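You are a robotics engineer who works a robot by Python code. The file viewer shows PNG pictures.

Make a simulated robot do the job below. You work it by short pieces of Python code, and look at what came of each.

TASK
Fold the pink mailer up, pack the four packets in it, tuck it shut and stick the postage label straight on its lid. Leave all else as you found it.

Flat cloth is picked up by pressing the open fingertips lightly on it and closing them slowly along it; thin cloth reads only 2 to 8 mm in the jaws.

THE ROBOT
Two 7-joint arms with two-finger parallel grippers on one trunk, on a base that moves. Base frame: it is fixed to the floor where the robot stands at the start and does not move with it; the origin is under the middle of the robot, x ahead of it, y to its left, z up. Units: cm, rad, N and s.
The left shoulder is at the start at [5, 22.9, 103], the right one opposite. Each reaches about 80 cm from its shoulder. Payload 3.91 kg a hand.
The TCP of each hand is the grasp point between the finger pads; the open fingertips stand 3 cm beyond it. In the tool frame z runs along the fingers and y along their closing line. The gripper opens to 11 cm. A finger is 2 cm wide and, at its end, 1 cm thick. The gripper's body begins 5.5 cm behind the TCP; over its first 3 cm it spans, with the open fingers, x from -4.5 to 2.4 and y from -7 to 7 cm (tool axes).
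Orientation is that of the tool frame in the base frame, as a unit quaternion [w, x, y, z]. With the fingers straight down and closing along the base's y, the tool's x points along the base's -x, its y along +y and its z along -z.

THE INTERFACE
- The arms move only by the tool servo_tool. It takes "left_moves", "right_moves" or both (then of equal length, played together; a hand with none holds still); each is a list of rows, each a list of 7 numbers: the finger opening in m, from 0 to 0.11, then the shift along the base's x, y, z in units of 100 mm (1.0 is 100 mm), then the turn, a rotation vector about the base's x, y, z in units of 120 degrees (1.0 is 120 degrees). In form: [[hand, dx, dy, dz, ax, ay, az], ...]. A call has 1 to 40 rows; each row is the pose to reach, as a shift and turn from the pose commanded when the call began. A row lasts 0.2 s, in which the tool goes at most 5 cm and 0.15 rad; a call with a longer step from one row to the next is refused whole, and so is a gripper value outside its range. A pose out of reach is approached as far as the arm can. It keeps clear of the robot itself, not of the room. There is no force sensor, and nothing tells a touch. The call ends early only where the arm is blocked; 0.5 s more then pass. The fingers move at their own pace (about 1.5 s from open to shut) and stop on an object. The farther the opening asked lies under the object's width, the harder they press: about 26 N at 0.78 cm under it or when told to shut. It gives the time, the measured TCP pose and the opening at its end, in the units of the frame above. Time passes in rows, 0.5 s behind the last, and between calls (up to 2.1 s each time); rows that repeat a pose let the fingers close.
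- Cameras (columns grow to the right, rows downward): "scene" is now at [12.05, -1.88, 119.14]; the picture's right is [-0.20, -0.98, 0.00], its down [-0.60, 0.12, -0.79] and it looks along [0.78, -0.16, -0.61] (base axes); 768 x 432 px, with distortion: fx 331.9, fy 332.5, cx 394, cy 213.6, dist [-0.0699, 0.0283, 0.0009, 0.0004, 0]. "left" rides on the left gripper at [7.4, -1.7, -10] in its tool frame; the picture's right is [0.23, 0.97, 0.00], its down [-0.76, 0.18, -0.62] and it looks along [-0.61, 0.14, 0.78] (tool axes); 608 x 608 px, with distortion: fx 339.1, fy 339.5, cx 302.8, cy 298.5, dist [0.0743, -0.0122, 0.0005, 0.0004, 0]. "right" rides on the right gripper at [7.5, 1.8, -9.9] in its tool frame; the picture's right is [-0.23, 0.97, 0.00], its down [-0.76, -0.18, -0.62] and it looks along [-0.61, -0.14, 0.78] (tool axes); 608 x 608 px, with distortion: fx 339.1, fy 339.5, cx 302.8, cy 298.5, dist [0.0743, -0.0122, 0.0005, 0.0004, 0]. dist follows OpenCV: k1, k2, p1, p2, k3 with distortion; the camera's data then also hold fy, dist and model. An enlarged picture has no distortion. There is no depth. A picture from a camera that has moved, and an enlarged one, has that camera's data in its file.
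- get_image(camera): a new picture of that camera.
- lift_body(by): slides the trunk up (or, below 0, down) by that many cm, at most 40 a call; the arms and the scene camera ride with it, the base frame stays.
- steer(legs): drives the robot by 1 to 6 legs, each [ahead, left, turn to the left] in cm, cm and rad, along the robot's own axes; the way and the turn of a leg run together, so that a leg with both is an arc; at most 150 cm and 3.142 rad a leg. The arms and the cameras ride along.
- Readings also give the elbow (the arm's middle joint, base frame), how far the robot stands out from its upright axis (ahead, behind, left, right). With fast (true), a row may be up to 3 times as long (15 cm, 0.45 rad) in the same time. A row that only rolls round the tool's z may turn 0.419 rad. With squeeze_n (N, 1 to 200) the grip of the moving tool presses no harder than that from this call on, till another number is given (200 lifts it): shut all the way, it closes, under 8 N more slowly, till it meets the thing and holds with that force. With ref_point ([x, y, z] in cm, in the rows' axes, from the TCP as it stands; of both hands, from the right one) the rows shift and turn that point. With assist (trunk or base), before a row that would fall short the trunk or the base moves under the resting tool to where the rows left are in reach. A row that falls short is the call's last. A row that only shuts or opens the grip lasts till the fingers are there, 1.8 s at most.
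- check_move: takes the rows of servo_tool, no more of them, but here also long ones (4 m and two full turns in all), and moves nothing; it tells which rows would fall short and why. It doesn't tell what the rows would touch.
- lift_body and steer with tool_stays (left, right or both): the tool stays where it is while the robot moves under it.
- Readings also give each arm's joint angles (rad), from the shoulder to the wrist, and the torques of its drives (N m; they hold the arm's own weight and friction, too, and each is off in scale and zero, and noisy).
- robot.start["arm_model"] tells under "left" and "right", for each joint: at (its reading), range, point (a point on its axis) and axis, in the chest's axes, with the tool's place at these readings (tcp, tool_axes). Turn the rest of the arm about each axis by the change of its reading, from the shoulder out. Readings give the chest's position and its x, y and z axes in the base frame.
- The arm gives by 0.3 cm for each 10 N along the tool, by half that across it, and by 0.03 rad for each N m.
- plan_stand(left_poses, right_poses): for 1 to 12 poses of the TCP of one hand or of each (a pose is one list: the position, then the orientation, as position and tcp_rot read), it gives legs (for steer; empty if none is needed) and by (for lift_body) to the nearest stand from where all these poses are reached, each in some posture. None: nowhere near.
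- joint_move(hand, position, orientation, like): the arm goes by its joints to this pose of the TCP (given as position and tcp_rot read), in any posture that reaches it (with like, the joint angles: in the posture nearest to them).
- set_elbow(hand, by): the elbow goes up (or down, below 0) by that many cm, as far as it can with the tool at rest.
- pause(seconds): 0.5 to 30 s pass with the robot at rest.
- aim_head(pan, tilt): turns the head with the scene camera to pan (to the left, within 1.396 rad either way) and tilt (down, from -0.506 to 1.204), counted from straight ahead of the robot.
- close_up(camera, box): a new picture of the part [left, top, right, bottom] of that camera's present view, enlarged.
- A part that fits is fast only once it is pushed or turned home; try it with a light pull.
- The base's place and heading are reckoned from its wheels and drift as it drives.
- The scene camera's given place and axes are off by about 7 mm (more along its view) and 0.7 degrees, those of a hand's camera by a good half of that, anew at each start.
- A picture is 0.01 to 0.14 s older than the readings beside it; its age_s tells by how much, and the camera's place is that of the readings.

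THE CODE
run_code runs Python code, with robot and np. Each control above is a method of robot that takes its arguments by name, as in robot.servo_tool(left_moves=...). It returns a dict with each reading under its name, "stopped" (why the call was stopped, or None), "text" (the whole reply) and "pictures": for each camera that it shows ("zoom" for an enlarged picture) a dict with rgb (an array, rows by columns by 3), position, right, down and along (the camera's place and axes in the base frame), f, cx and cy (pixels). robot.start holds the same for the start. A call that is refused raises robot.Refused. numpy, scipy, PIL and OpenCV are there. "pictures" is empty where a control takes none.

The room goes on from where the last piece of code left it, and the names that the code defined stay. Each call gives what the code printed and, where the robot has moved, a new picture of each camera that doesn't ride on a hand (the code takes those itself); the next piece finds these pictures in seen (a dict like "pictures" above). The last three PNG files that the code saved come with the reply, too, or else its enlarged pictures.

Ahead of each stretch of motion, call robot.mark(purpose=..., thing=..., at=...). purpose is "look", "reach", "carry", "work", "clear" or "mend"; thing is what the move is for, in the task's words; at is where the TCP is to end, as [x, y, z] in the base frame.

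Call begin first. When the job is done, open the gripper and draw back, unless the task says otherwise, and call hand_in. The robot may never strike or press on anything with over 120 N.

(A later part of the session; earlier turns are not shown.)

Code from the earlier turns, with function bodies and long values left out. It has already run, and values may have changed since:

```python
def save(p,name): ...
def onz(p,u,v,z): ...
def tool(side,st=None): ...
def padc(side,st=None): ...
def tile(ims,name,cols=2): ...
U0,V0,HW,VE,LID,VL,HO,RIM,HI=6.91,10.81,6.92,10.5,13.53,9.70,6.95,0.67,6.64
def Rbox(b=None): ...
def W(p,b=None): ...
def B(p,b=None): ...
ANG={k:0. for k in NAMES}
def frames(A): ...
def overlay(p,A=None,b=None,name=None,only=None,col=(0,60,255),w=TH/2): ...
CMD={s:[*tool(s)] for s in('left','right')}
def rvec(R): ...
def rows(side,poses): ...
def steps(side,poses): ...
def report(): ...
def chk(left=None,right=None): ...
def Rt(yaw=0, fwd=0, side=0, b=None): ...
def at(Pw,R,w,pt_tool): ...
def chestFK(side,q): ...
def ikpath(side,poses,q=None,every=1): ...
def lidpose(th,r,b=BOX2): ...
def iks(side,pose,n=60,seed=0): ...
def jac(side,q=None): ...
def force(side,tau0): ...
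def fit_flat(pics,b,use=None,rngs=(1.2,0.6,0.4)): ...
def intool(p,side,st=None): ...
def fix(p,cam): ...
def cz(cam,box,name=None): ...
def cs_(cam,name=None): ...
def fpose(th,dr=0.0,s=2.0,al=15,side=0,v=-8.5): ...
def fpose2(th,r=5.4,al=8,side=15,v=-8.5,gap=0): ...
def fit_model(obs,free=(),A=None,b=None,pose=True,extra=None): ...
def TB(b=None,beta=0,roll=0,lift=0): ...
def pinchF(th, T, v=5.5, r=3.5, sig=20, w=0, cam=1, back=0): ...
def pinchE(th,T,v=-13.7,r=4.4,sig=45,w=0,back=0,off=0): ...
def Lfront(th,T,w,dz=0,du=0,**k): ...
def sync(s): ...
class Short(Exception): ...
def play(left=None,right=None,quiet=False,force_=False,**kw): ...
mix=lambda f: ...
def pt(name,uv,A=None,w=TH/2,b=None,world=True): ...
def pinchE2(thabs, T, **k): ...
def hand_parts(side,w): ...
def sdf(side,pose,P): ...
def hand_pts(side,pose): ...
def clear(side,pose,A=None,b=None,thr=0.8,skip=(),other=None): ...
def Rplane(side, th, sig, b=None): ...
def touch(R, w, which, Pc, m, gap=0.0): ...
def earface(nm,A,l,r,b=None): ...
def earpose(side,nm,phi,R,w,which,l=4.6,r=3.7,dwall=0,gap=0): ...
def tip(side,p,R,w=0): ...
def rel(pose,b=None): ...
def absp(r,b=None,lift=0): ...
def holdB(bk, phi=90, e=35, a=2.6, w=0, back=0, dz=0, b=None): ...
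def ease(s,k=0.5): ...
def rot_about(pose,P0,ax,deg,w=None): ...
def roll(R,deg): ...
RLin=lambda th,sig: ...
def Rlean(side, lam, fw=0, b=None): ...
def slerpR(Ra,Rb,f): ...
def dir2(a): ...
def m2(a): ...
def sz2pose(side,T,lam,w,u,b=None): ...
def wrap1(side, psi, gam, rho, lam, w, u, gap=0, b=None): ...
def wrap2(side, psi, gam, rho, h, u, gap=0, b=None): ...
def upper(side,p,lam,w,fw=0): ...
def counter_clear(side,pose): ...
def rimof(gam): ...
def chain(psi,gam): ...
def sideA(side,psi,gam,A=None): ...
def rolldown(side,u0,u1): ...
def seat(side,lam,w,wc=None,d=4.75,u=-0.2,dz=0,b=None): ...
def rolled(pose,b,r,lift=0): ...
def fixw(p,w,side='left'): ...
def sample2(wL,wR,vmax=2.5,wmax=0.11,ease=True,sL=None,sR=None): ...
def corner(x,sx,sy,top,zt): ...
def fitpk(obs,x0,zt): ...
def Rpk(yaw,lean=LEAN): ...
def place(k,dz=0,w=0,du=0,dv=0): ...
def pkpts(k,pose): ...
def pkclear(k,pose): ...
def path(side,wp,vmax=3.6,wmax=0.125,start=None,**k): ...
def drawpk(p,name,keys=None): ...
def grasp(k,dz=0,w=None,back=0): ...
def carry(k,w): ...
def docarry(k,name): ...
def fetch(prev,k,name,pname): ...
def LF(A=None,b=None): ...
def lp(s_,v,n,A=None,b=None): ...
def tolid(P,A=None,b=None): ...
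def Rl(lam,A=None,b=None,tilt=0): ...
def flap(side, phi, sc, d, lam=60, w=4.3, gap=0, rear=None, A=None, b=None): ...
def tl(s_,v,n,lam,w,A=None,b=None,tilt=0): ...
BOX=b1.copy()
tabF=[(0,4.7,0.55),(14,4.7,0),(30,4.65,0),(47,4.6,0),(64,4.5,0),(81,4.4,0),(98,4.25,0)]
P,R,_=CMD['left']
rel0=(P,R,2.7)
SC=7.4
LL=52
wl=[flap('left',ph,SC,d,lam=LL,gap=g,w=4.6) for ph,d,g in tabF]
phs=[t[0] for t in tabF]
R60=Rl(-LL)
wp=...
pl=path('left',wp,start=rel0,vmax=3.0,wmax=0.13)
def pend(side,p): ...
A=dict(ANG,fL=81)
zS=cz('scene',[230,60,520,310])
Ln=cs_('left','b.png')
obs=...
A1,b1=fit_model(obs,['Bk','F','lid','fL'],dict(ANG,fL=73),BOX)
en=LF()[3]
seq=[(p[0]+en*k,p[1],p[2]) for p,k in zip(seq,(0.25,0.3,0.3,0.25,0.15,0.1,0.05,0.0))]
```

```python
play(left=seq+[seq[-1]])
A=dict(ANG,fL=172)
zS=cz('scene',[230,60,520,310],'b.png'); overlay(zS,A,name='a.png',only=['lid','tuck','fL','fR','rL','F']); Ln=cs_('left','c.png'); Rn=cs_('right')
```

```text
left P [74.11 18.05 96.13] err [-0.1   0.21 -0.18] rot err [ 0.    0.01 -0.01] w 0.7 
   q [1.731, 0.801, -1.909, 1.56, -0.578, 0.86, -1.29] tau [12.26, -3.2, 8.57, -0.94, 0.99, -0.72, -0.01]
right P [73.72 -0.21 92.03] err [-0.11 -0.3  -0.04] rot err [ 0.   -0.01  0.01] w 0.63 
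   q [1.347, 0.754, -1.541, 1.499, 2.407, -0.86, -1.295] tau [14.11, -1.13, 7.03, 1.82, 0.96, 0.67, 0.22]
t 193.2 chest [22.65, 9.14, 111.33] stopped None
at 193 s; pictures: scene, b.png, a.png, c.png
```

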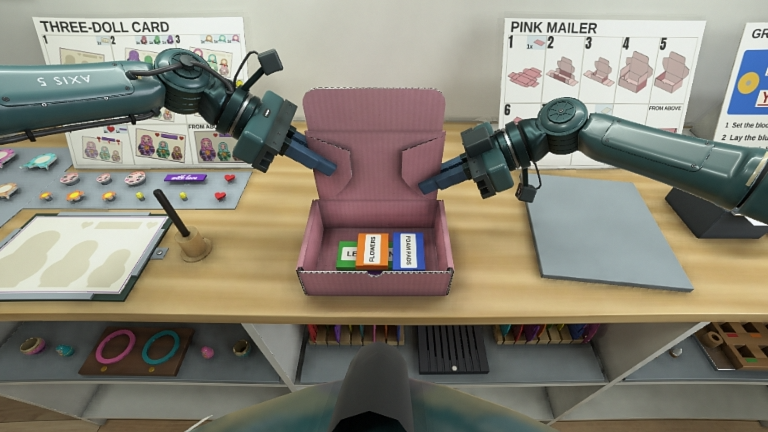

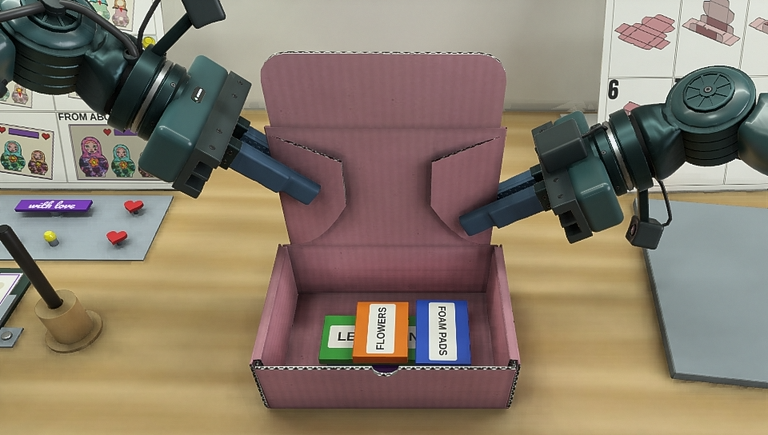

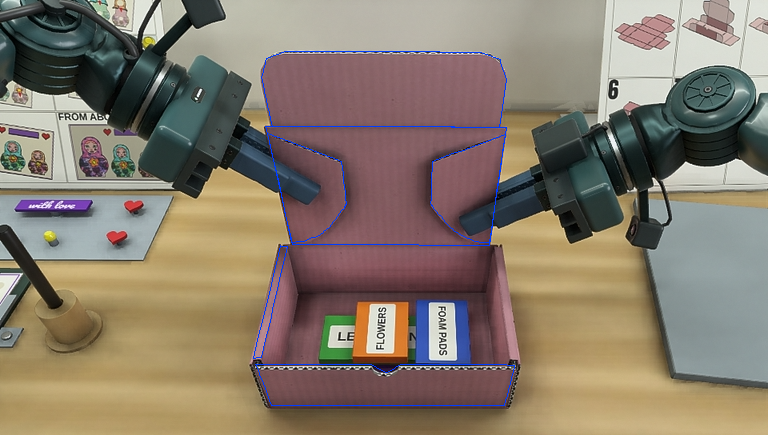

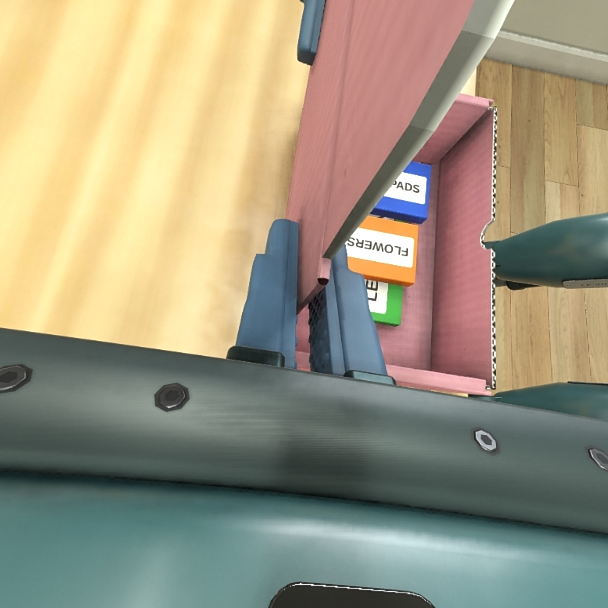

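```python
obs=[(zS,'F',(-13.83,-1.2),(400,367)),(zS,'F',(-13.83,1.2),(371,367)),(zS,'F',((-6.91,-9),(-6.91,9)),(490,408),0),(zS,'F',((-6.91,-9),(-6.91,9)),(285,408),0),(zS,'tuck',((33.67,-6),(33.67,6)),(300,53)),(zS,'tuck',((33.67,-6),(33.67,6)),(460,53)),(zS,'lid',(27.36,-9.7),(505,128)),(zS,'lid',(27.36,9.7),(265,127)),
(Ln,'F',(-13.83,-10.5),(495,107)),(Ln,'F',(-13.83,1.2),(493,249)),(Ln,'F',(-13.83,-1.2),(494,220)),(Ln,'F',(-13.83,10.5),(494,389)),(Ln,'lid',(27.36,9.7),(324,281))]
A1,b1=fit_model(obs,['Bk','F','lid'],dict(ANG,fL=172),BOX)
print(tolid(padc('left'),A1,b1).round(2),tolid(padc('right'),A1,b1).round(2))
BOX=b1.copy(); ANG.update(Bk=A1['Bk'],F=A1['F'],lid=A1['lid'],fL=172,fR=172)
def tuckp(phi,rc,tilt=0,lam=30,w=4.3,gap=0,rear=None,v=0,A=None,b=None):
    o,es,ev,en=LF(A,b); f=np.radians(phi); e=np.cos(f)*es+np.sin(f)*en; m=np.sin(f)*es-np.cos(f)*en; R=Rl(lam,A,b,tilt)
    Pc=o+LID*es+rc*e+0.15*m+v*ev; c=np.array([0.88,0.45,2.88]); V=np.array([[0.88,0,2.88],[0.88,0.88,2.88],[0.88,1.0,2.4]])
    U=Pc+m*(gap-((V-c)@R.T@m).min())-R@[0,0.45,0]      # pad corner of the front finger
    if rear is not None: w=(tolid(U,A,b)[2]-rear)/(R[:,1]@en)
    return (U-R@[0.88,w/2,2.88],R,w)
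tabT=[(0,4.8,0,0.6),(14,4.75,0,0),(29,4.65,0,0),(45,4.55,1,0),(61,4.45,3,0),(77,4.38,5,0),(92,4.33,7,0),(102,4.3,8,0),(108,4.3,8,0)]
wt=[tuckp(ph,rc,ti,gap=g,w=4.2) for ph,rc,ti,g in tabT]
for (ph,*_),p in zip(tabT,wt): print(ph,tolid(p[0]+p[1]@[0.88,-p[2]/2,2.88]).round(2),tolid(p[0]+p[1]@[0.88,p[2]/2,2.88]).round(2),clear('right',p,dict(ANG,tuck=ph,fR=84),other=CMD['left']))
P,R,_=CMD['right']; c0=tolid(P); print(c0)
un=[flap('right',ph,3.5,d,rear=-0.22) for ph,d in((160,3.3),(143,3.3),(125,3.4),(106,3.5))]+[flap('right',88,3.7,3.6,w=4.2),flap('right',70,4.6,3.8,w=4.2)]
print([round(p[2],2) for p in un])
wp=[tl(7.5,-12.8,0.2,55,4.2),tl(12.5,-12.6,-3.6,47,4.2),tl(17.3,-8.0,-4.6,37,4.2),tl(18.8,-2.0,-4.3,31,4.2),wt[0]]
pl=path('right',wp,start=un[-1],vmax=3.0)
for i,p in enumerate(un[-2:]+pl): print(i,tolid(p[0]+p[1]@[0,0,3]).round(1),clear('right',p,dict(ANG,fR=84),other=CMD['left'],thr=0.9))
print(steps('right',un+pl+wt[1:])); chk(right=un+pl+wt[1:])
```

```text
box [67.412, 9.53, -0.034] {'Bk': 87.9, 'F': 85.2, 'lid': 4.9} max res 0.15 rms 0.05
[[8.02 5.76 0.05]
 [6.45 6.99 0.07]
 [8.04 5.77 0.75]
 [6.47 7.   0.77]] [[ 2.61 -7.41  0.06]
 [ 4.34 -6.42  0.02]
 [ 2.63 -7.42  0.69]
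 [ 4.36 -6.42  0.65]]
0 [18.33  0.   -5.95] [18.33  0.   -1.75] ['tuck/fin+ 0.24']
14 [18.28  0.   -4.07] [18.28  0.    0.13] ['tuck/tip+ -0.05']
29 [17.85  0.   -2.86] [17.85  0.    1.34] ['tuck/tip+ -0.03']
45 [16.98  0.   -1.75] [17.06  0.    2.45] ['tuck/tip+ -0.02']
61 [15.74  0.   -0.92] [15.96  0.    3.28] ['tuck/tip+ -0.02']
77 [14.31  0.   -0.41] [14.68  0.    3.77] ['lid/tip- 0.59', 'tuck/tip+ -0.02']
92 [13.03  0.   -0.28] [13.54  0.    3.89] ['lid/tip- 0.15', 'tuck/tip+ 0.00']
102 [12.29  0.   -0.34] [12.87  0.    3.82] ['lid/tip- 0.19', 'tuck/tip+ 0.03']
108 [11.88  0.   -0.41] [12.47  0.    3.75] ['lid/tip- 0.27', 'tuck/tip+ 0.04']
[ 5.02 -9.21  0.19]
[np.float64(1.59), np.float64(2.39), np.float64(2.99), np.float64(3.3), 4.2, 4.2]
0 [  3.7 -10.5   1. ] ['fR/tip+ -0.20']
1 [  4.6 -11.7   0.7] []
2 [  5.9 -12.3   0.5] []
3 [  7.3 -12.8   0.2] []
4 [  9.2 -12.8  -0.8] []
5 [ 11.3 -12.7  -2.8] []
6 [ 13.7 -12.2  -4. ] []
7 [16.3 -9.7 -4.5] []
8 [17.7 -7.  -4.6] ['tuck/fin+ 0.89']
9 [18.5 -4.4 -4.5] ['tuck/fin+ 0.77']
10 [18.8 -2.2 -4.3] ['tuck/fin+ 0.68']
11 [18.8 -0.5 -4.1] ['tuck/fin+ 0.50']
12 [18.7  0.8 -3.9] ['tuck/fin+ 0.24']
(np.float64(3.8083765856686425), np.float64(0.08380152393623112))
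every row is in reach
at 193 s; pictures: scene
```

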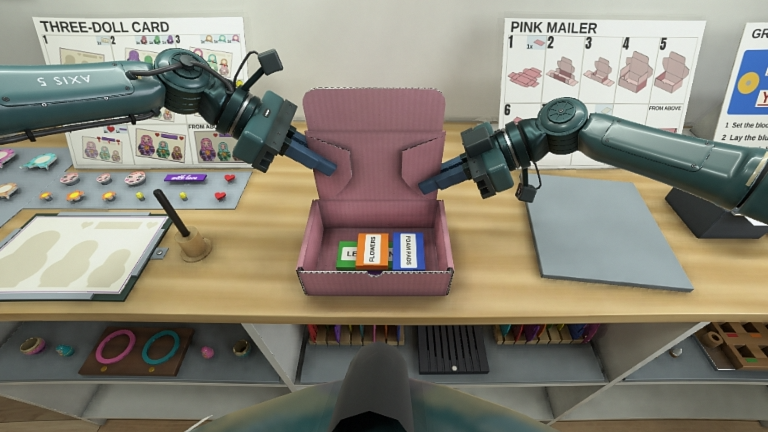

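```python
ANG['Bk']=88.6; ANG['lid']=4.0
wt=[tuckp(ph,rc,ti,gap=g,w=4.6) for ph,rc,ti,g in tabT]
un=[flap('right',ph,3.5,d,rear=-0.2) for ph,d in((160,3.3),(143,3.3),(125,3.4),(106,3.5))]+[flap('right',88,3.7,3.6,w=4.6),flap('right',70,4.6,3.8,w=4.6)]
wp=[tl(7.5,-12.8,0.0,55,4.6),tl(12.5,-12.6,-3.9,47,4.6),tl(17.3,-8.0,-5.0,37,4.6),tl(18.8,-2.0,-4.6,31,4.6),wt[0]]
pl=path('right',wp,start=un[-1],vmax=3.0)
robot.mark(purpose='clear',thing='pink mailer (let go of the right lid flap)',at=un[-1][0].tolist())
play(right=un,quiet=True)
zR=cz('right',[200,60,500,360],'c.png')
robot.mark(purpose='work',thing='pink mailer (fold the tuck flap in)',at=wt[-2][0].tolist())
play(right=pl+wt[1:-1])
A=dict(ANG,tuck=102,fR=84)
zS=cz('scene',[230,60,520,310],'a.png'); Rn=cs_('right'); Ln=cs_('left'); tile([overlay(Rn,A,only=['lid','tuck','fR']),overlay(Ln,A,only=['lid','tuck','fR'])],'b.png')
```

```text
left P [74.11 17.75 96.2 ] err [-0.1  -0.09 -0.11] rot err [-0.   -0.   -0.01] w 0.7 
   q [1.761, 0.794, -1.946, 1.566, -0.548, 0.845, -1.306] tau [14.22, -1.82, 9.09, -3.0, 1.09, -1.05, 0.3]
right P [ 72.58   8.8  102.86] err [-0.05  0.13  0.4 ] rot err [ 0. -0.  0.] w 4.53 
   q [1.833, 0.368, -1.7, 1.386, 2.194, -1.194, -0.621] tau [12.53, -1.7, 4.92, -1.21, 0.23, 0.31, 0.0]
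t 198.9 chest [22.79, 9.21, 110.82] stopped None
at 199 s; pictures: scene, c.png, a.png, b.png
```

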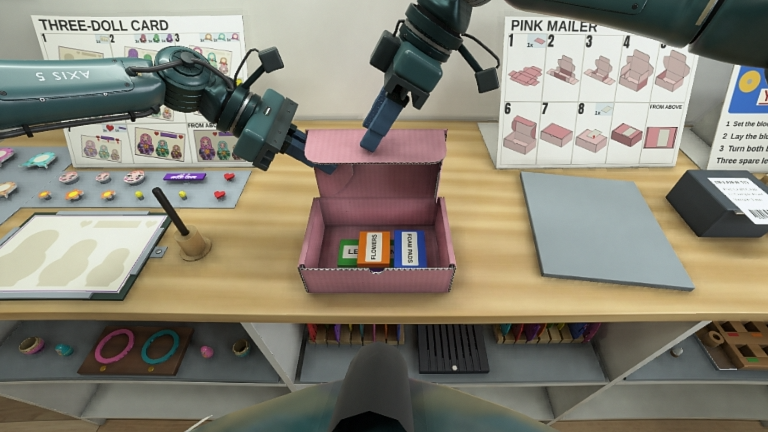

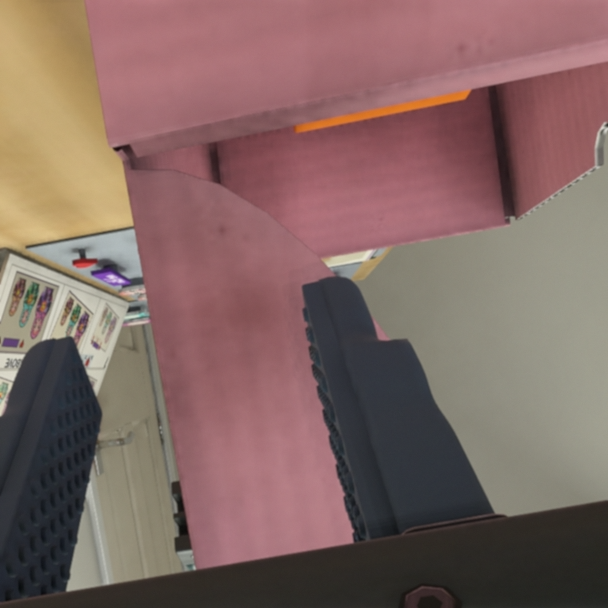

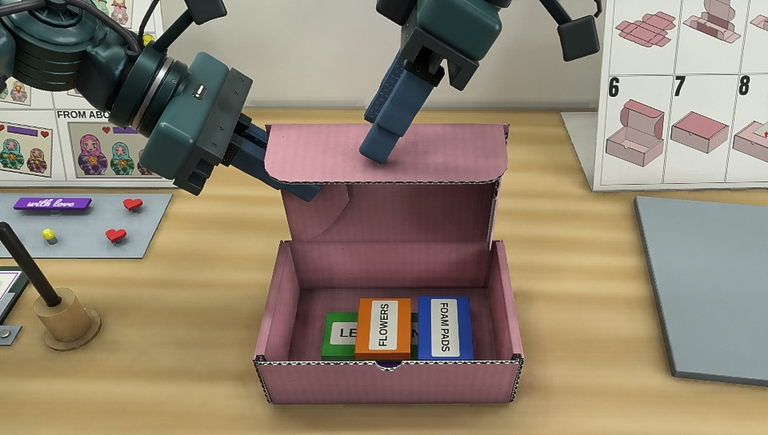

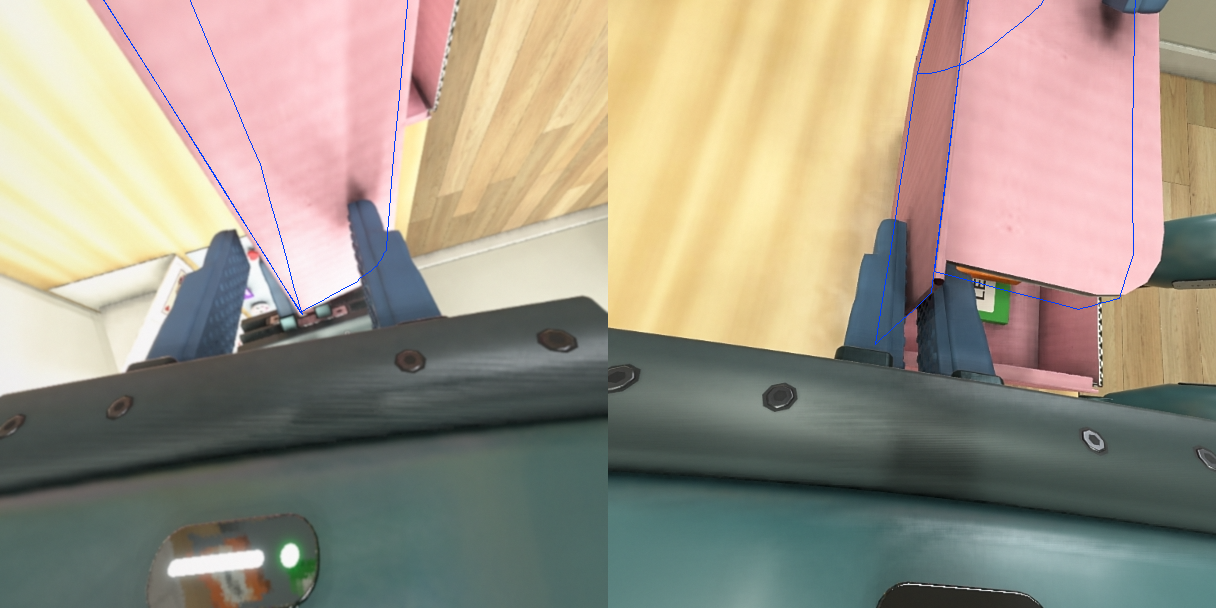

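```python
z1=cz('scene',[290,110,470,215],'a.png'); save(Ln,'b.png'); save(Rn,'c.png')
obs=[(zS,'F',(-13.83,-1.2),(403,362)),(zS,'F',(-13.83,1.2),(374,362)),(zS,'F',((-6.91,-9),(-6.91,9)),(490,403),0),(zS,'F',((-6.91,-9),(-6.91,9)),(285,404),0),(zS,'tuck',((33.67,-6),(33.67,6)),(310,182)),(zS,'tuck',((33.67,-6),(33.67,6)),(460,182)),(zS,'lid',(27.36,-9.7),(508,125)),(zS,'lid',(27.36,9.7),(266,125)),
(Ln,'tuck',((33.67,-6),(33.67,6)),(553,100),0),(Ln,'tuck',((33.67,-6),(33.67,6)),(555,200),0),(Ln,'tuck',(27.5,9.2),(338,262),0),(Ln,'F',(-13.83,10.5),(492,385)),(Rn,'tuck',((33.67,-6),(33.67,6)),(412,30),0),(Rn,'tuck',((33.67,-6),(33.67,6)),(402,150),0),(Rn,'F',(-13.83,10.5),(432,113))]
A1,b1=fit_model(obs,['Bk','F','lid','tuck'],dict(ANG,tuck=96),BOX)
P,R,w=tool('right'); print(tolid(np.array([P+R@[0.88,-w/2,2.88],P+R@[0.88,w/2,2.88]]),A1,b1).round(2),tolid(padc('left'),A1,b1).round(2))
obsF=[(zR,'fR',((15.5,-12.65),(16.75,-13.77)),(265,213),0),(zR,'fR',((16.75,-13.77),(19.3,-15.4)),(325,262),0),(zR,'fR',(15.5,-12.65),(222,184),0)]
fit_model(obsF,['fR'],dict(ANG,fR=86),BOX,pose=False)
```

```text
box [67.67, 9.243, -0.026] {'Bk': 84.1, 'F': 86.5, 'lid': 11.9, 'tuck': 92.7} max res 0.23 rms 0.06
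[[12.7   0.36 -0.6 ]
 [13.59  0.38  3.85]] [[8.19 5.68 0.24]
 [6.61 6.92 0.33]
 [8.24 5.7  0.93]
 [6.66 6.93 1.03]]
box [67.412, 9.53, -0.034] {'fR': 50.0} max res 0.30 rms 0.15
at 199 s; pictures: a.png, b.png, c.png
```

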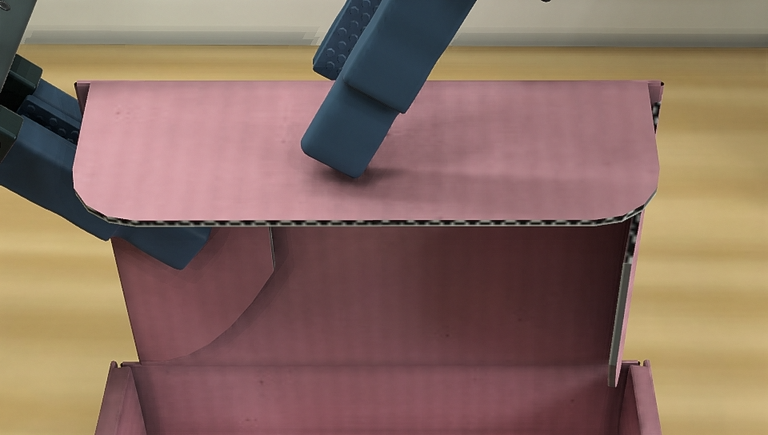

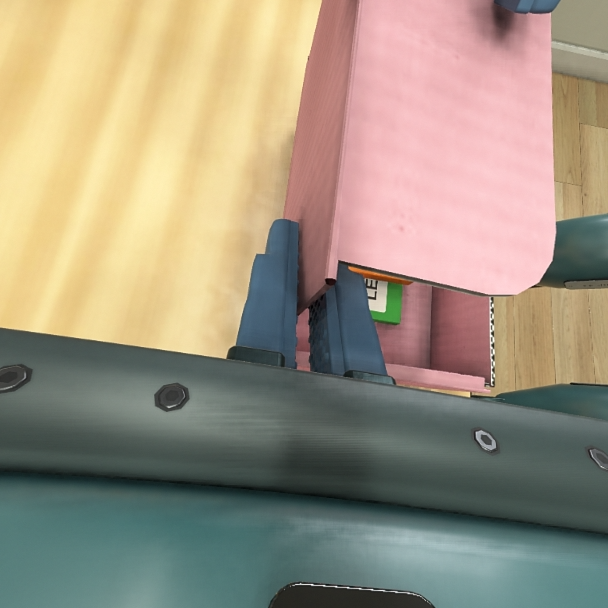

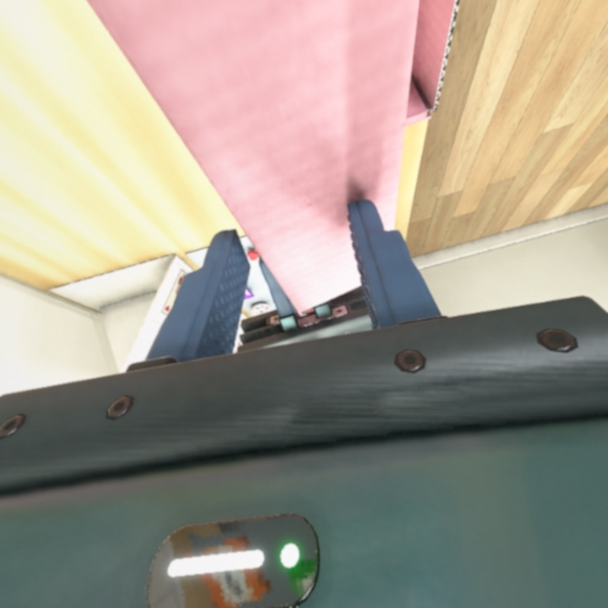

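```python
A1,b1=fit_model(obs,['F','lid','tuck'],dict(ANG,tuck=96,Bk=88.3),BOX)
print(tolid(np.array([P+R@[0.88,-w/2,2.88],P+R@[0.88,w/2,2.88]]),A1,b1).round(2),tolid(padc('left'),A1,b1).round(2))
print(tolid(padc('left')).round(2))
tile([overlay(z1,dict(A1,fR=88),b1,only=['lid','tuck','fR','rR','rL','Bk']),overlay(Ln,A1,b1,only=['lid','tuck','F','Bk'],w=0)],'a.png')
for a in (84,88,92): overlay(cz('scene',[410,130,480,215]),dict(A1,fR=a),b1,name='f%d.png'%a,only=['fR']) if a==88 else None
```

```text
box [67.674, 9.246, -0.026] {'F': 86.5, 'lid': 5.6, 'tuck': 95.4} max res 0.23 rms 0.07
[[12.65  0.36 -0.64]
 [13.37  0.38  3.83]] [[8.11 5.68 0.03]
 [6.53 6.91 0.06]
 [8.13 5.7  0.73]
 [6.56 6.93 0.76]]
[[ 8.09  5.46 -0.05]
 [ 6.51  6.69 -0.04]
 [ 8.1   5.47  0.65]
 [ 6.52  6.7   0.66]]
at 199 s; pictures: a.png, f88.png
```

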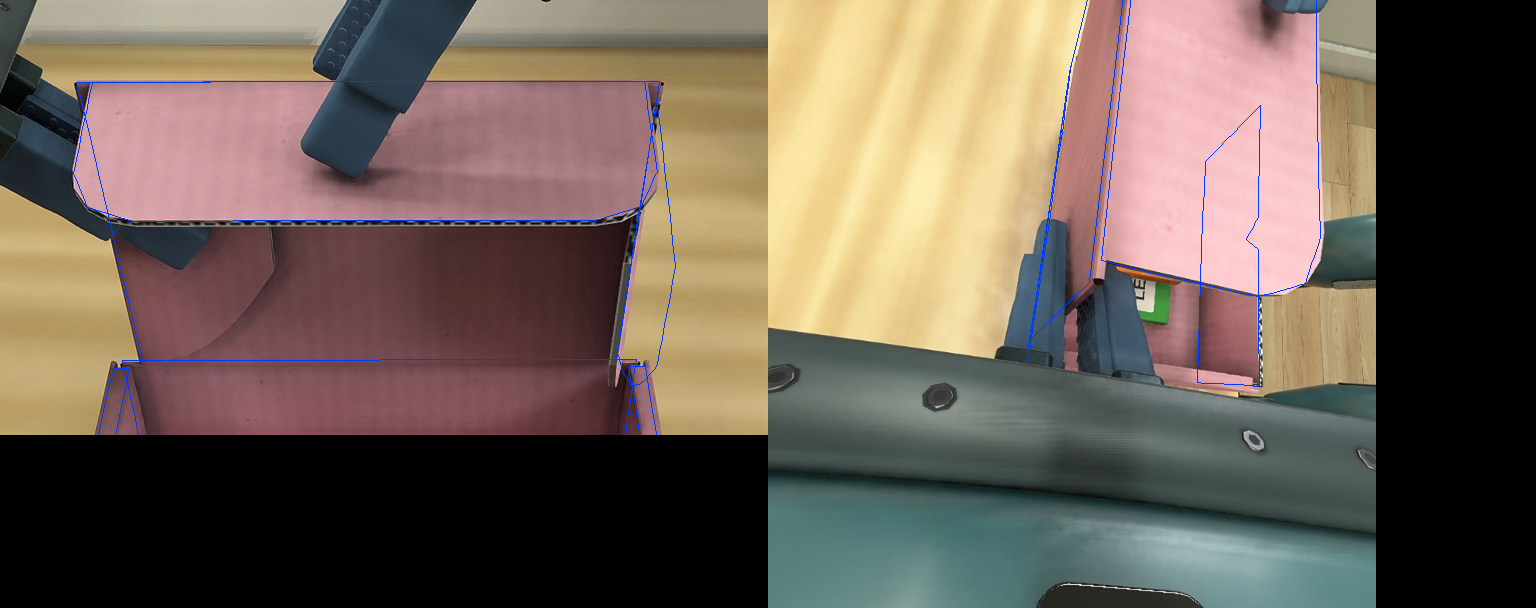

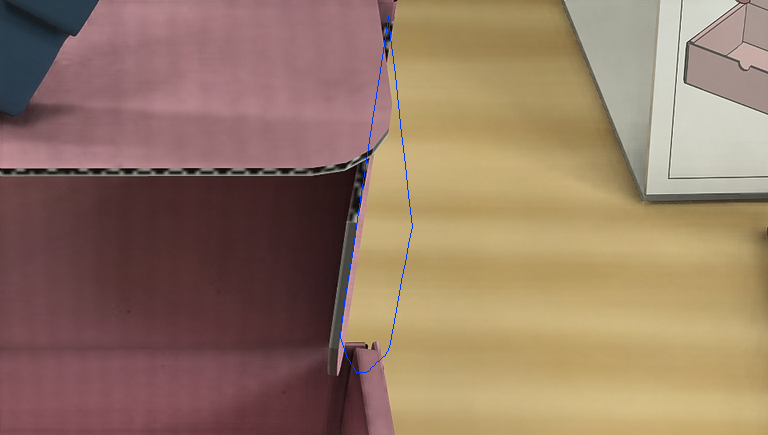

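```python
zF=cz('scene',[405,150,477,222],'a.png'); zP=cz('scene',[325,215,453,287],'b.png'); zL=cz('left',[330,250,510,430],'c.png')
```

```text
at 199 s; pictures: a.png, b.png, c.png
```

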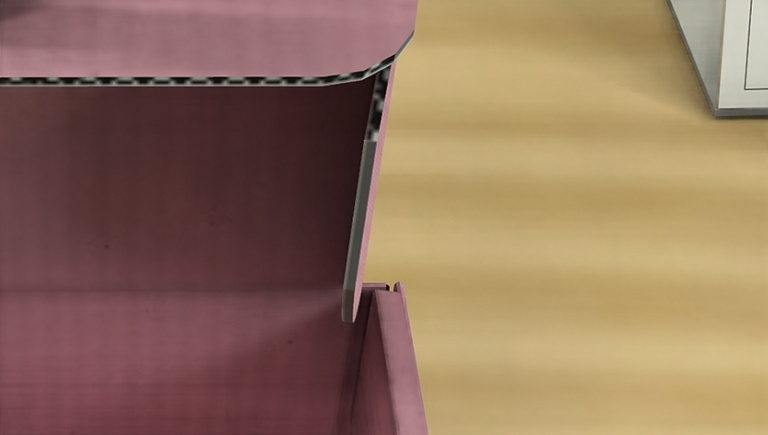

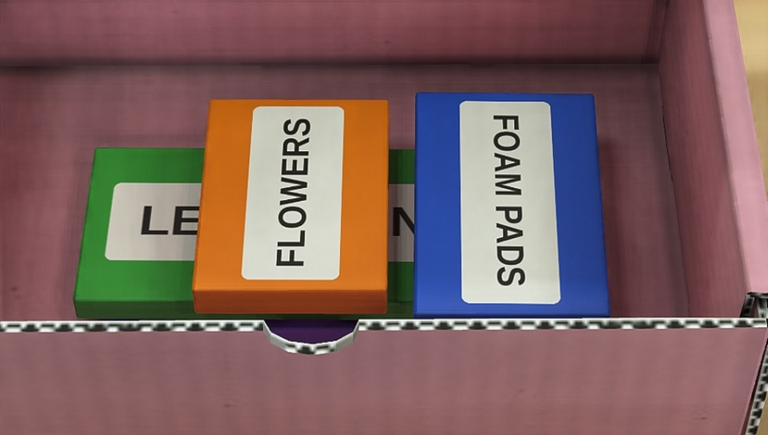

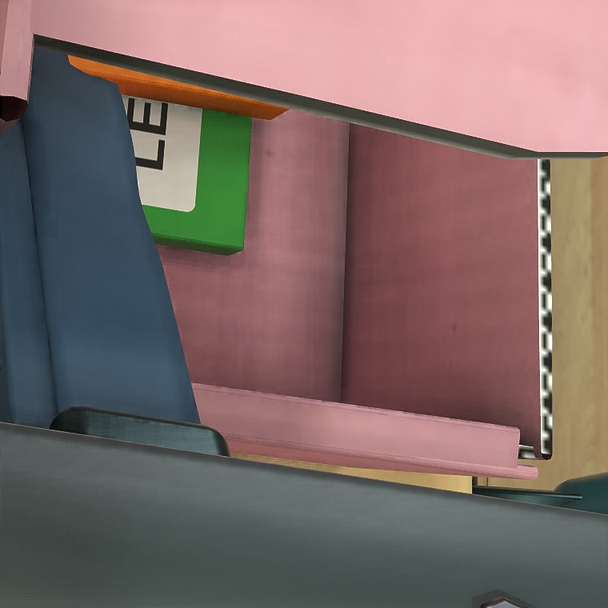

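```python
obsF=[(zF,'fR',(24.53,-15.68),(370,141)),(zF,'fR',(19.9,-15.68),(349,290))]
A2,_=fit_model(obsF,['fR'],dict(A1,fR=100),b1,pose=False)
print('flap corners',B(pt('fR',[(24.53,-15.68),(19.9,-15.68)],A2,b=b1),b1).round(2))
for z in(83.1,83.4):
    print(z,'blue',[B(onz(zP,*p,z),b1).round(2) for p in((416,93),(594,94),(610,313),(415,313))],'orange',[B(onz(zP,*p,z),b1).round(2) for p in((208,100),(388,100),(388,291),(193,290))])
print('green',[B(onz(zP,*p,82.3),b1).round(2) for p in((95,148),(74,300))])
print('floor corner',B(onz(zP,659,62,80.3),b1),'rim',B(onz(zF,376,291,87.25),b1),B(onz(zF,404,291,87.25),b1),'back wall end',B(onz(zF,388,287,87.07),b1))
```

```text
box [67.674, 9.246, -0.026] {'fR': 102.9} max res 0.08 rms 0.04
flap corners [[ 0.58 -8.36 17.35]
 [ 0.89 -8.36 12.73]]
83.1 blue [array([ 3.08, -2.58,  3.1 ]), array([ 3.01, -7.59,  3.1 ]), array([-4.41, -7.44,  3.1 ]), array([-4.37, -2.46,  3.1 ])] orange [array([2.85, 3.25, 3.1 ]), array([ 2.82, -1.79,  3.1 ]), array([-3.69, -1.78,  3.1 ]), array([-3.62,  3.24,  3.1 ])]
83.4 blue [array([ 2.81, -2.58,  3.4 ]), array([ 2.75, -7.55,  3.4 ]), array([-4.62, -7.4 ,  3.4 ]), array([-4.58, -2.46,  3.4 ])] orange [array([2.59, 3.21, 3.4 ]), array([ 2.56, -1.79,  3.4 ]), array([-3.9 , -1.78,  3.4 ]), array([-3.83,  3.2 ,  3.4 ])]
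green [array([1.8 , 6.39, 2.3 ]), array([-3.34,  6.42,  2.3 ])]
floor corner [  6.74 -10.05   0.3 ] rim [  6.52 -10.19   7.25] [  6.51 -10.97   7.25] back wall end [  6.87 -10.59   7.07]
at 199 s; pictures: none, as the robot has not moved
```

```python
BOX=b1.copy(); ANG.update(Bk=88.6,F=86.5,lid=5.6,tuck=95.4,fR=103)
def Ath(th,bk=None,tuck=106,**k):
    bk=ANG['Bk'] if bk is None else bk; return dict(ANG,Bk=bk,lid=180-bk-th,tuck=tuck,**k)
OFF=np.array([0,0,-0.3])
def off(p,o): return (p[0]+o,p[1],p[2])
r1=[off(tuckp(101,4.3,8,w=4.6,v=0.36),OFF),off(tuckp(106,4.3,9,rear=-0.25,v=0.36),OFF)]
print([round(p[2],2) for p in r1],steps('right',r1))
ref=flap('left',172,SC,3.55,lam=LL,rear=-0.2); d0=CMD['left'][0]-ref[0]; print('offset',(d0@np.array(LF()[1:]).T).round(2),np.linalg.norm(rvec(ref[1]@CMD['left'][1].T)))
un=[off(flap('left',ph,SC,d,lam=LL,rear=-0.2),d0) for ph,d in((160,3.5),(144,3.5),(127,3.55),(109,3.65))]+[off(flap('left',91,SC,3.75,lam=LL,w=4.2),d0),off(flap('left',72,SC,3.9,lam=LL,w=4.2),d0)]
print([round(p[2],2) for p in un])
def onlid(th,s_,v,lam,tiltw,gap=0,bk=None,b=None):
    # closed left fingers on the lid's outer face; tiltw: lean away from the robot, in the world
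    A=Ath(th,bk); o,es,ev,en=LF(A,b); R=Rl(-lam,A,b,tiltw+90-th); V=np.array([[-0.88,y,z] for y,z in((-0.88,2.88),(0.88,2.88),(1,2.4),(-1,2.4))]); c=np.array([-0.88,0.6,2.88])
    Pc=o+s_*es+v*ev-0.15*en; return (Pc-en*(gap-((V-c)@R.T@-en).min())-R@c,R,0)
for th,ti in((55,16),(45,13),(35,9),(20,4),(0,0)):
    p=onlid(th,5.0,3.8,40,ti); q=tuckp(106,4.3,max(9,90-th-min(30,(90-th)*0.6)),rear=-0.2,A=Ath(th)); print(th,B(p[0]).round(1),clear('left',p,Ath(th,fL=100),other=q),pend('left',p),'| w %.2f'%q[2],B(q[0]).round(1),clear('right',q,Ath(th,fL=100))); ikpath('left',[p]); ikpath('right',[q])
```

```text
[4.6, np.float64(4.08)] (np.float64(0.3794485920094978), np.float64(0.029108758072777376))
offset [ 0.02  0.12 -0.16] 0.04638269418224879
[np.float64(1.68), np.float64(2.5), np.float64(3.1), np.float64(3.44), 4.2, 4.2]
55 [ 5.8  5.  13.8] ['lid/tip+ -0.01'] 15.6 | w 4.12 [-2.4 -0.7 18.7] ['lid/tip- 0.02', 'tuck/tip+ 0.04']
0 [ 1.8   0.54 -2.04  1.38 -0.52  1.05 -1.03] err 0.00 0.000 elbow [ 56.  45. 116.]
0 [ 1.81  0.57 -1.72  2.05  1.42 -0.9  -0.1 ] err 0.00 0.000 elbow [ 53. -30. 117.]
45 [ 5.   5.  13.4] ['lid/tip+ -0.01'] 14.9 | w 4.22 [-4.  -0.7 16.8] ['lid/tip- 0.08', 'tuck/tip+ 0.04']
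0 [ 1.82  0.57 -2.06  1.46 -0.55  0.97 -1.03] err 0.00 0.000 elbow [ 56.  46. 117.]
0 [ 1.67  0.59 -1.64  2.17  1.14 -0.99  0.03] err 0.00 0.000 elbow [ 53. -31. 113.]
35 [ 4.2  5.  12.8] ['lid/tip+ -0.00'] 14.2 | w 4.47 [-5.  -0.7 14.8] ['lid/tip- 0.08', 'tuck/tip+ 0.04']
0 [ 1.84  0.6  -2.09  1.55 -0.6   0.87 -1.03] err 0.00 0.000 elbow [ 55.  47. 117.]
0 [ 1.55  0.59 -1.62  2.23  0.96 -1.04  0.08] err 0.00 0.000 elbow [ 53. -31. 110.]
20 [ 3.3  5.  11.7] ['lid/tip+ 0.01', 'hand 3.3'] 13.2 | w 5.40 [-5.2 -0.7 11.6] ['F/tip+ 0.41', 'lid/tip- -0.03', 'tuck/tip+ 0.01']
0 [ 1.86  0.63 -2.13  1.65 -0.67  0.75 -1.03] err 0.00 0.000 elbow [ 55.  48. 117.]
0 [ 1.44  0.59 -1.63  2.22  0.85 -1.04  0.08] err 0.00 0.000 elbow [ 53. -31. 107.]
0 [ 2.7  5.  10. ] ['lid/tip+ 0.04', 'hand 0.6'] 12.0 | w 8.54 [-3.2 -0.7  7.7] ['F/fin+ -0.56', 'lid/tip- 0.03', 'tuck/tip+ 0.01']
0 [ 1.86  0.64 -2.17  1.72 -0.72  0.63 -1.05] err 0.00 0.000 elbow [ 54.  48. 117.]
0 [ 1.34  0.59 -1.65  2.13  0.77 -0.97  0.01] err 0.00 0.000 elbow [ 52. -30. 105.]
at 199 s; pictures: none, as the robot has not moved
```

```python
play(right=r1,quiet=True)
robot.mark(purpose='clear',thing='pink mailer (let go of the left lid flap)',at=un[-1][0].tolist())
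play(left=un)
A=dict(ANG,tuck=106,fL=100)
zS=cz('scene',[270,100,480,310],'a.png'); overlay(zS,A,name='b.png',only=['lid','tuck','fL','fR','F']); Ln=cs_('left','c.png'); Rn=cs_('right')
```

```text
left P [73.89 23.36 96.14] err [ 0.11  0.04 -0.13] rot err [-0. -0.  0.] w 4.15 
   q [1.758, 0.937, -1.932, 1.599, -0.579, 0.892, -1.375] tau [11.22, -1.17, 7.71, -1.76, 0.58, -0.35, -0.1]
right P [ 72.31   8.88 102.11] err [-0.02  0.07  0.3 ] rot err [-0. -0.  0.] w 4.12 
   q [1.826, 0.374, -1.705, 1.414, 2.171, -1.173, -0.616] tau [12.87, -0.73, 4.84, -1.72, -0.01, 0.27, 0.01]
t 201.4 chest [22.77, 9.2, 110.83] stopped None
at 201 s; pictures: scene, a.png, b.png, c.png
```

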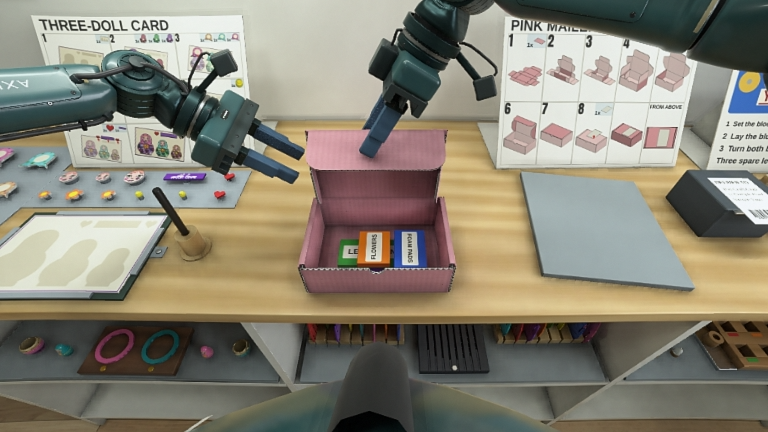

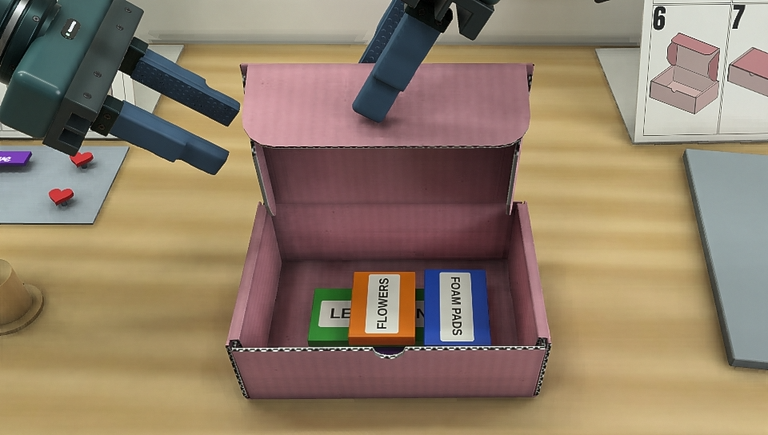

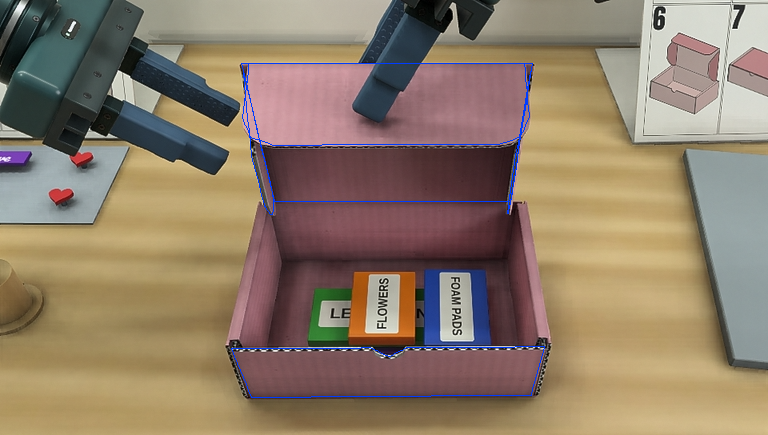

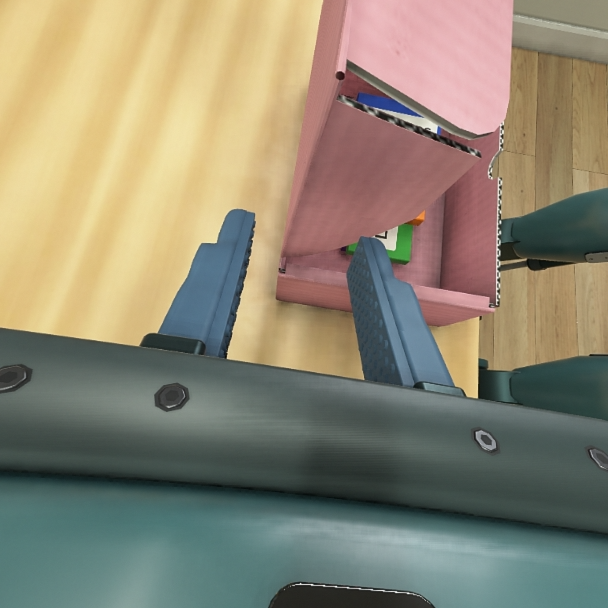

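```python
ANG.update(tuck=106,fL=100)
def rgrip(th,lrel,w,phi=106,bk=90,rc=4.3,b=None):
    A=Ath(th,bk,phi); p=tuckp(phi,rc,lrel,w=w,v=0.36,A=A,b=b); o,es,ev,en=LF(A,b); f=np.radians(phi); m=np.sin(f)*es-np.cos(f)*en
    return off(p,np.array([0,0,-0.15])-0.15*m)
ths=[82,76,69,62,55,49,45]; bks=[89,89.6,90,90,90,90,90]; lr=[9,10,11,12.5,14,16,17]
wR=[rgrip(t,l,CMD['right'][2],bk=k) for t,l,k in zip(ths,lr,bks)]
P,R,_=CMD['left']; e=onlid(45,5.0,3.8,40,13,gap=0.8,bk=90)
def lw(u,v,w_,f): return at(W([u,v,w_]),slerpR(R,e[1],f),0,[0,0,3])
print(B(P+R@[0,0,3]),B(e[0]+e[1]@[0,0,3]))
wL=[lw(6.0,12.4,14.5,0.05),lw(7.5,12.3,14.3,0.2),lw(7.9,10.8,13.9,0.4),lw(7.4,8.3,13.3,0.6),lw(6.5,5.6,12.6,0.8),lw(5.5,3.9,12.0,0.95),e]
for t,k,a,c in zip(ths,bks,wL,wR):
    A=Ath(t,k); print(t,clear('left',(a[0],a[1],max(0,4.2-1.5*(ths.index(t)+1))),A,other=c,thr=1.0),clear('right',c,A,thr=0.4),pend('left',a))
pL,pR=sample2(wL,wR,vmax=1.9,wmax=0.1); print(len(pL),steps('left',pL),steps('right',pR)); chk(left=pL,right=pR)
```

```text
[ 5.87 11.87 14.42] [ 4.84  3.05 11.71]
82 [] ['lid/tip- 0.16', 'tuck/tip+ -0.27'] 7.9
76 [] ['lid/tip- 0.11', 'tuck/tip+ -0.26'] 8.8
69 [] ['lid/tip- 0.05', 'tuck/tip+ -0.26'] 10.5
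62 [] ['lid/tip- 0.00', 'tuck/tip+ -0.25'] 12.2
55 [] ['lid/tip- -0.02', 'tuck/tip+ -0.25'] 13.9
49 ['lid/tip+ 0.93'] ['lid/tip- -0.04', 'tuck/tip+ -0.24'] 14.9
45 ['lid/tip+ 0.66'] ['lid/tip- -0.05', 'tuck/tip+ -0.23'] 15.4
8 (np.float64(2.1965154875177237), np.float64(0.06946271310144217)) (np.float64(1.7957795098779123), np.float64(0.10025537646401636))
every row is in reach
at 201 s; pictures: scene
```

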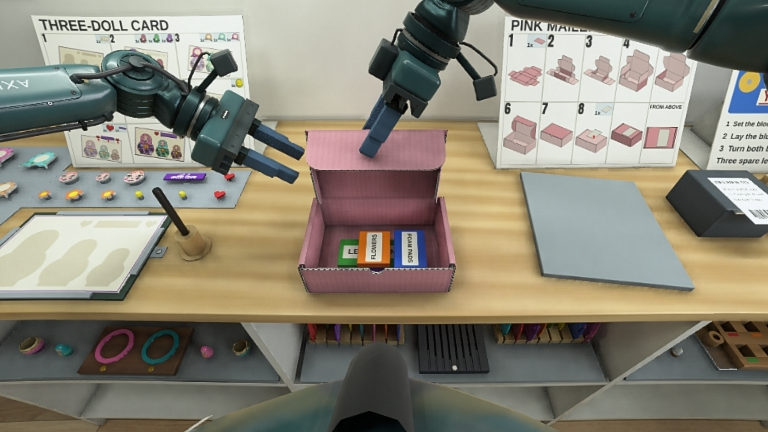

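```python
pL,pR=sample2(wL,wR,vmax=1.5,wmax=0.08)
robot.mark(purpose='work',thing='pink mailer (swing the lid down, flaps inside)',at=wR[-1][0].tolist())
play(left=pL,right=pR)
A=Ath(45,90)
zS=cz('scene',[270,130,480,310],'a.png'); Ln=cs_('left'); Rn=cs_('right'); overlay(zS,A,name='b.png',only=['lid','tuck','fL','fR','F']); tile([overlay(Ln,A,only=['lid','tuck','F','Bk'],w=0),overlay(Rn,A,only=['lid','tuck','F','fR'],w=0)],'c.png')
```

```text
left P [73.27 13.9  93.87] err [ 0.11 -0.18 -0.08] rot err [-0. -0.  0.] w 0.0 
   q [1.808, 0.562, -2.04, 1.431, -0.565, 0.993, -1.026] tau [13.71, -1.79, 7.1, -2.61, 0.64, -0.09, -0.11]
right P [63.32  9.05 96.68] err [-0.21  0.01  0.07] rot err [ 0. -0.  0.] w 4.17 
   q [1.993, 0.503, -1.991, 2.182, 1.126, -0.717, 0.23] tau [10.12, 0.54, 4.61, -2.17, -0.19, -0.2, 0.09]
t 204.1 chest [22.64, 9.09, 110.93] stopped None
at 204 s; pictures: scene, a.png, b.png, c.png
```

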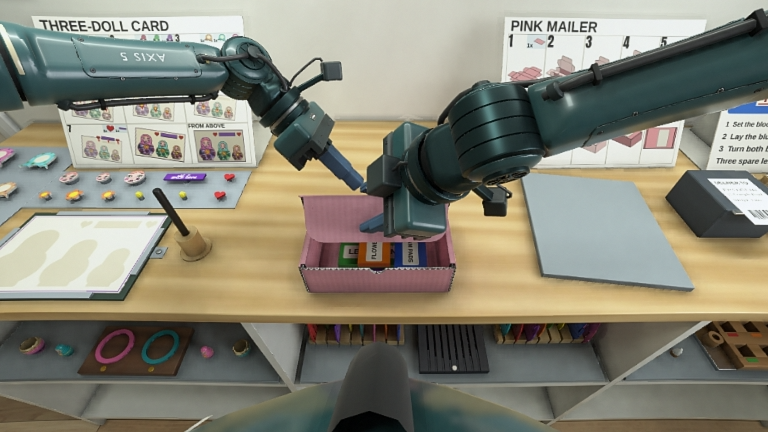

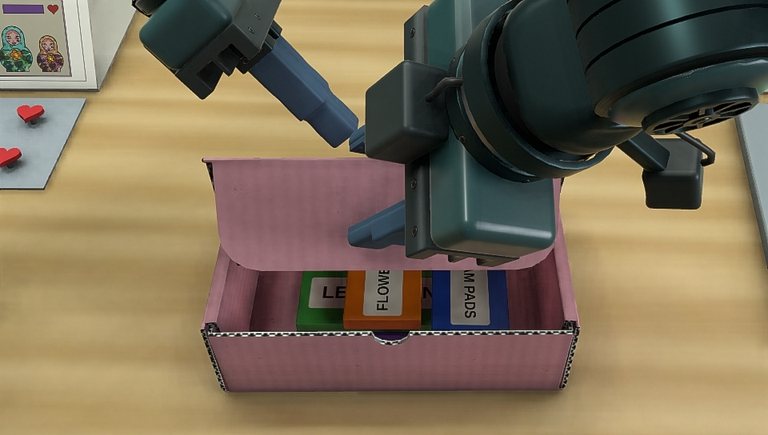

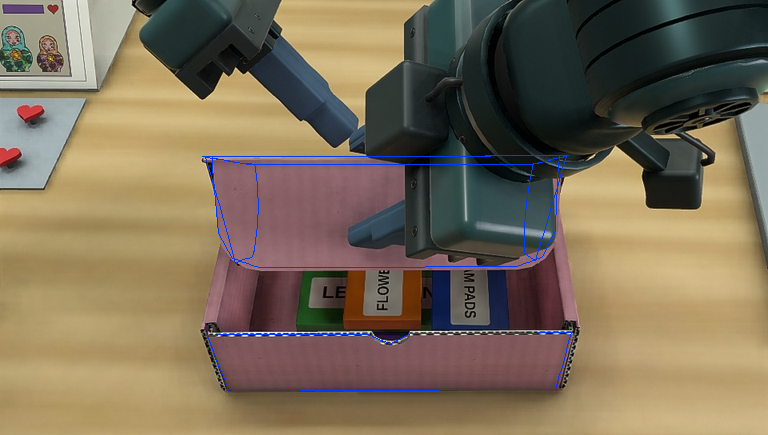

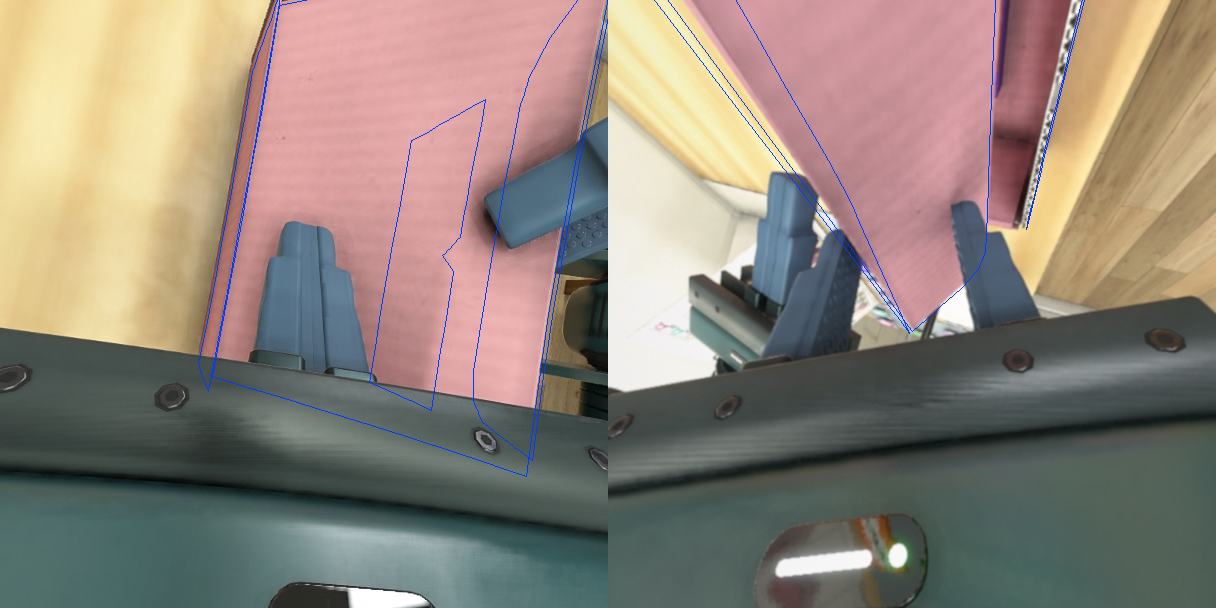

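```python
obs=[(zS,'F',(-13.83,-1.2),(408,333)),(zS,'F',(-13.83,1.2),(373,333)),(zS,'F',((-6.91,-9),(-6.91,9)),(540,391),0),(zS,'F',((-6.91,-9),(-6.91,9)),(250,392),0),(zS,'tuck',((33.67,-6),(33.67,6)),(280,270),0),(zS,'tuck',((33.67,-6),(33.67,6)),(400,270),0),(zS,'lid',(27.36,9.7),(204,160)),
(Ln,'lid',((13.83,-9),(13.83,9)),(263,100)),(Ln,'lid',((13.83,-9),(13.83,9)),(225,300)),(Ln,'lid',((27.4,-9),(27.4,9)),(532,400),0.1),(Ln,'lid',((27.4,-9),(27.4,9)),(597,40),0.1),
(Rn,'tuck',((33.67,-6),(33.67,6)),(387,30),0),(Rn,'tuck',((33.67,-6),(33.67,6)),(381,180),0),(Rn,'F',(-13.83,10.5),(413,226)),(Rn,'F',((-13.83,2),(-13.83,9)),(452,70)),(Rn,'lid',((27.4,-9),(27.4,9)),(77,0),0.1),(Rn,'lid',((27.4,-9),(27.4,9)),(200,185),0.1)]
A1,b1=fit_model(obs,['Bk','F','lid','tuck'],Ath(45,90),BOX)
print('theta',180-A1['Bk']-A1['lid'])
P,R,w=tool('right'); print(tolid(np.array([P+R@[0.88,-w/2,2.88],P+R@[0.88,w/2,2.88]]),A1,b1).round(2))
P,R,w=tool('left'); print(tolid(P+R@[-0.88,0.88,2.88],A1,b1).round(2))
for th in(32,30,28,26,24,20):
    A=dict(A1,lid=180-A1['Bk']-th); print(th,B(pt('tuck',[(33.67,0)],A,0,b1)[0],b1).round(2))
print('front wall inner top',B(pt('F',[(-13.83,5)],A1,0.3,b1)[0],b1).round(2))
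```

```text
box [67.75, 9.126, -0.033] {'Bk': 89.5, 'F': 86.5, 'lid': 46.6, 'tuck': 106.0} max res 0.20 rms 0.06
theta 43.88523639736807
[[11.45  0.49 -0.11]
 [12.73  0.46  3.86]]
[ 5.18  3.76 -0.97]
32 [-6.39 -0.    8.21]
30 [-6.42 -0.    7.75]
28 [-6.43 -0.    7.28]
26 [-6.43 -0.    6.81]
24 [-6.42  0.    6.34]
20 [-6.33 -0.    5.41]
front wall inner top [-7.18  5.    7.07]
at 204 s; pictures: none, as the robot has not moved
```

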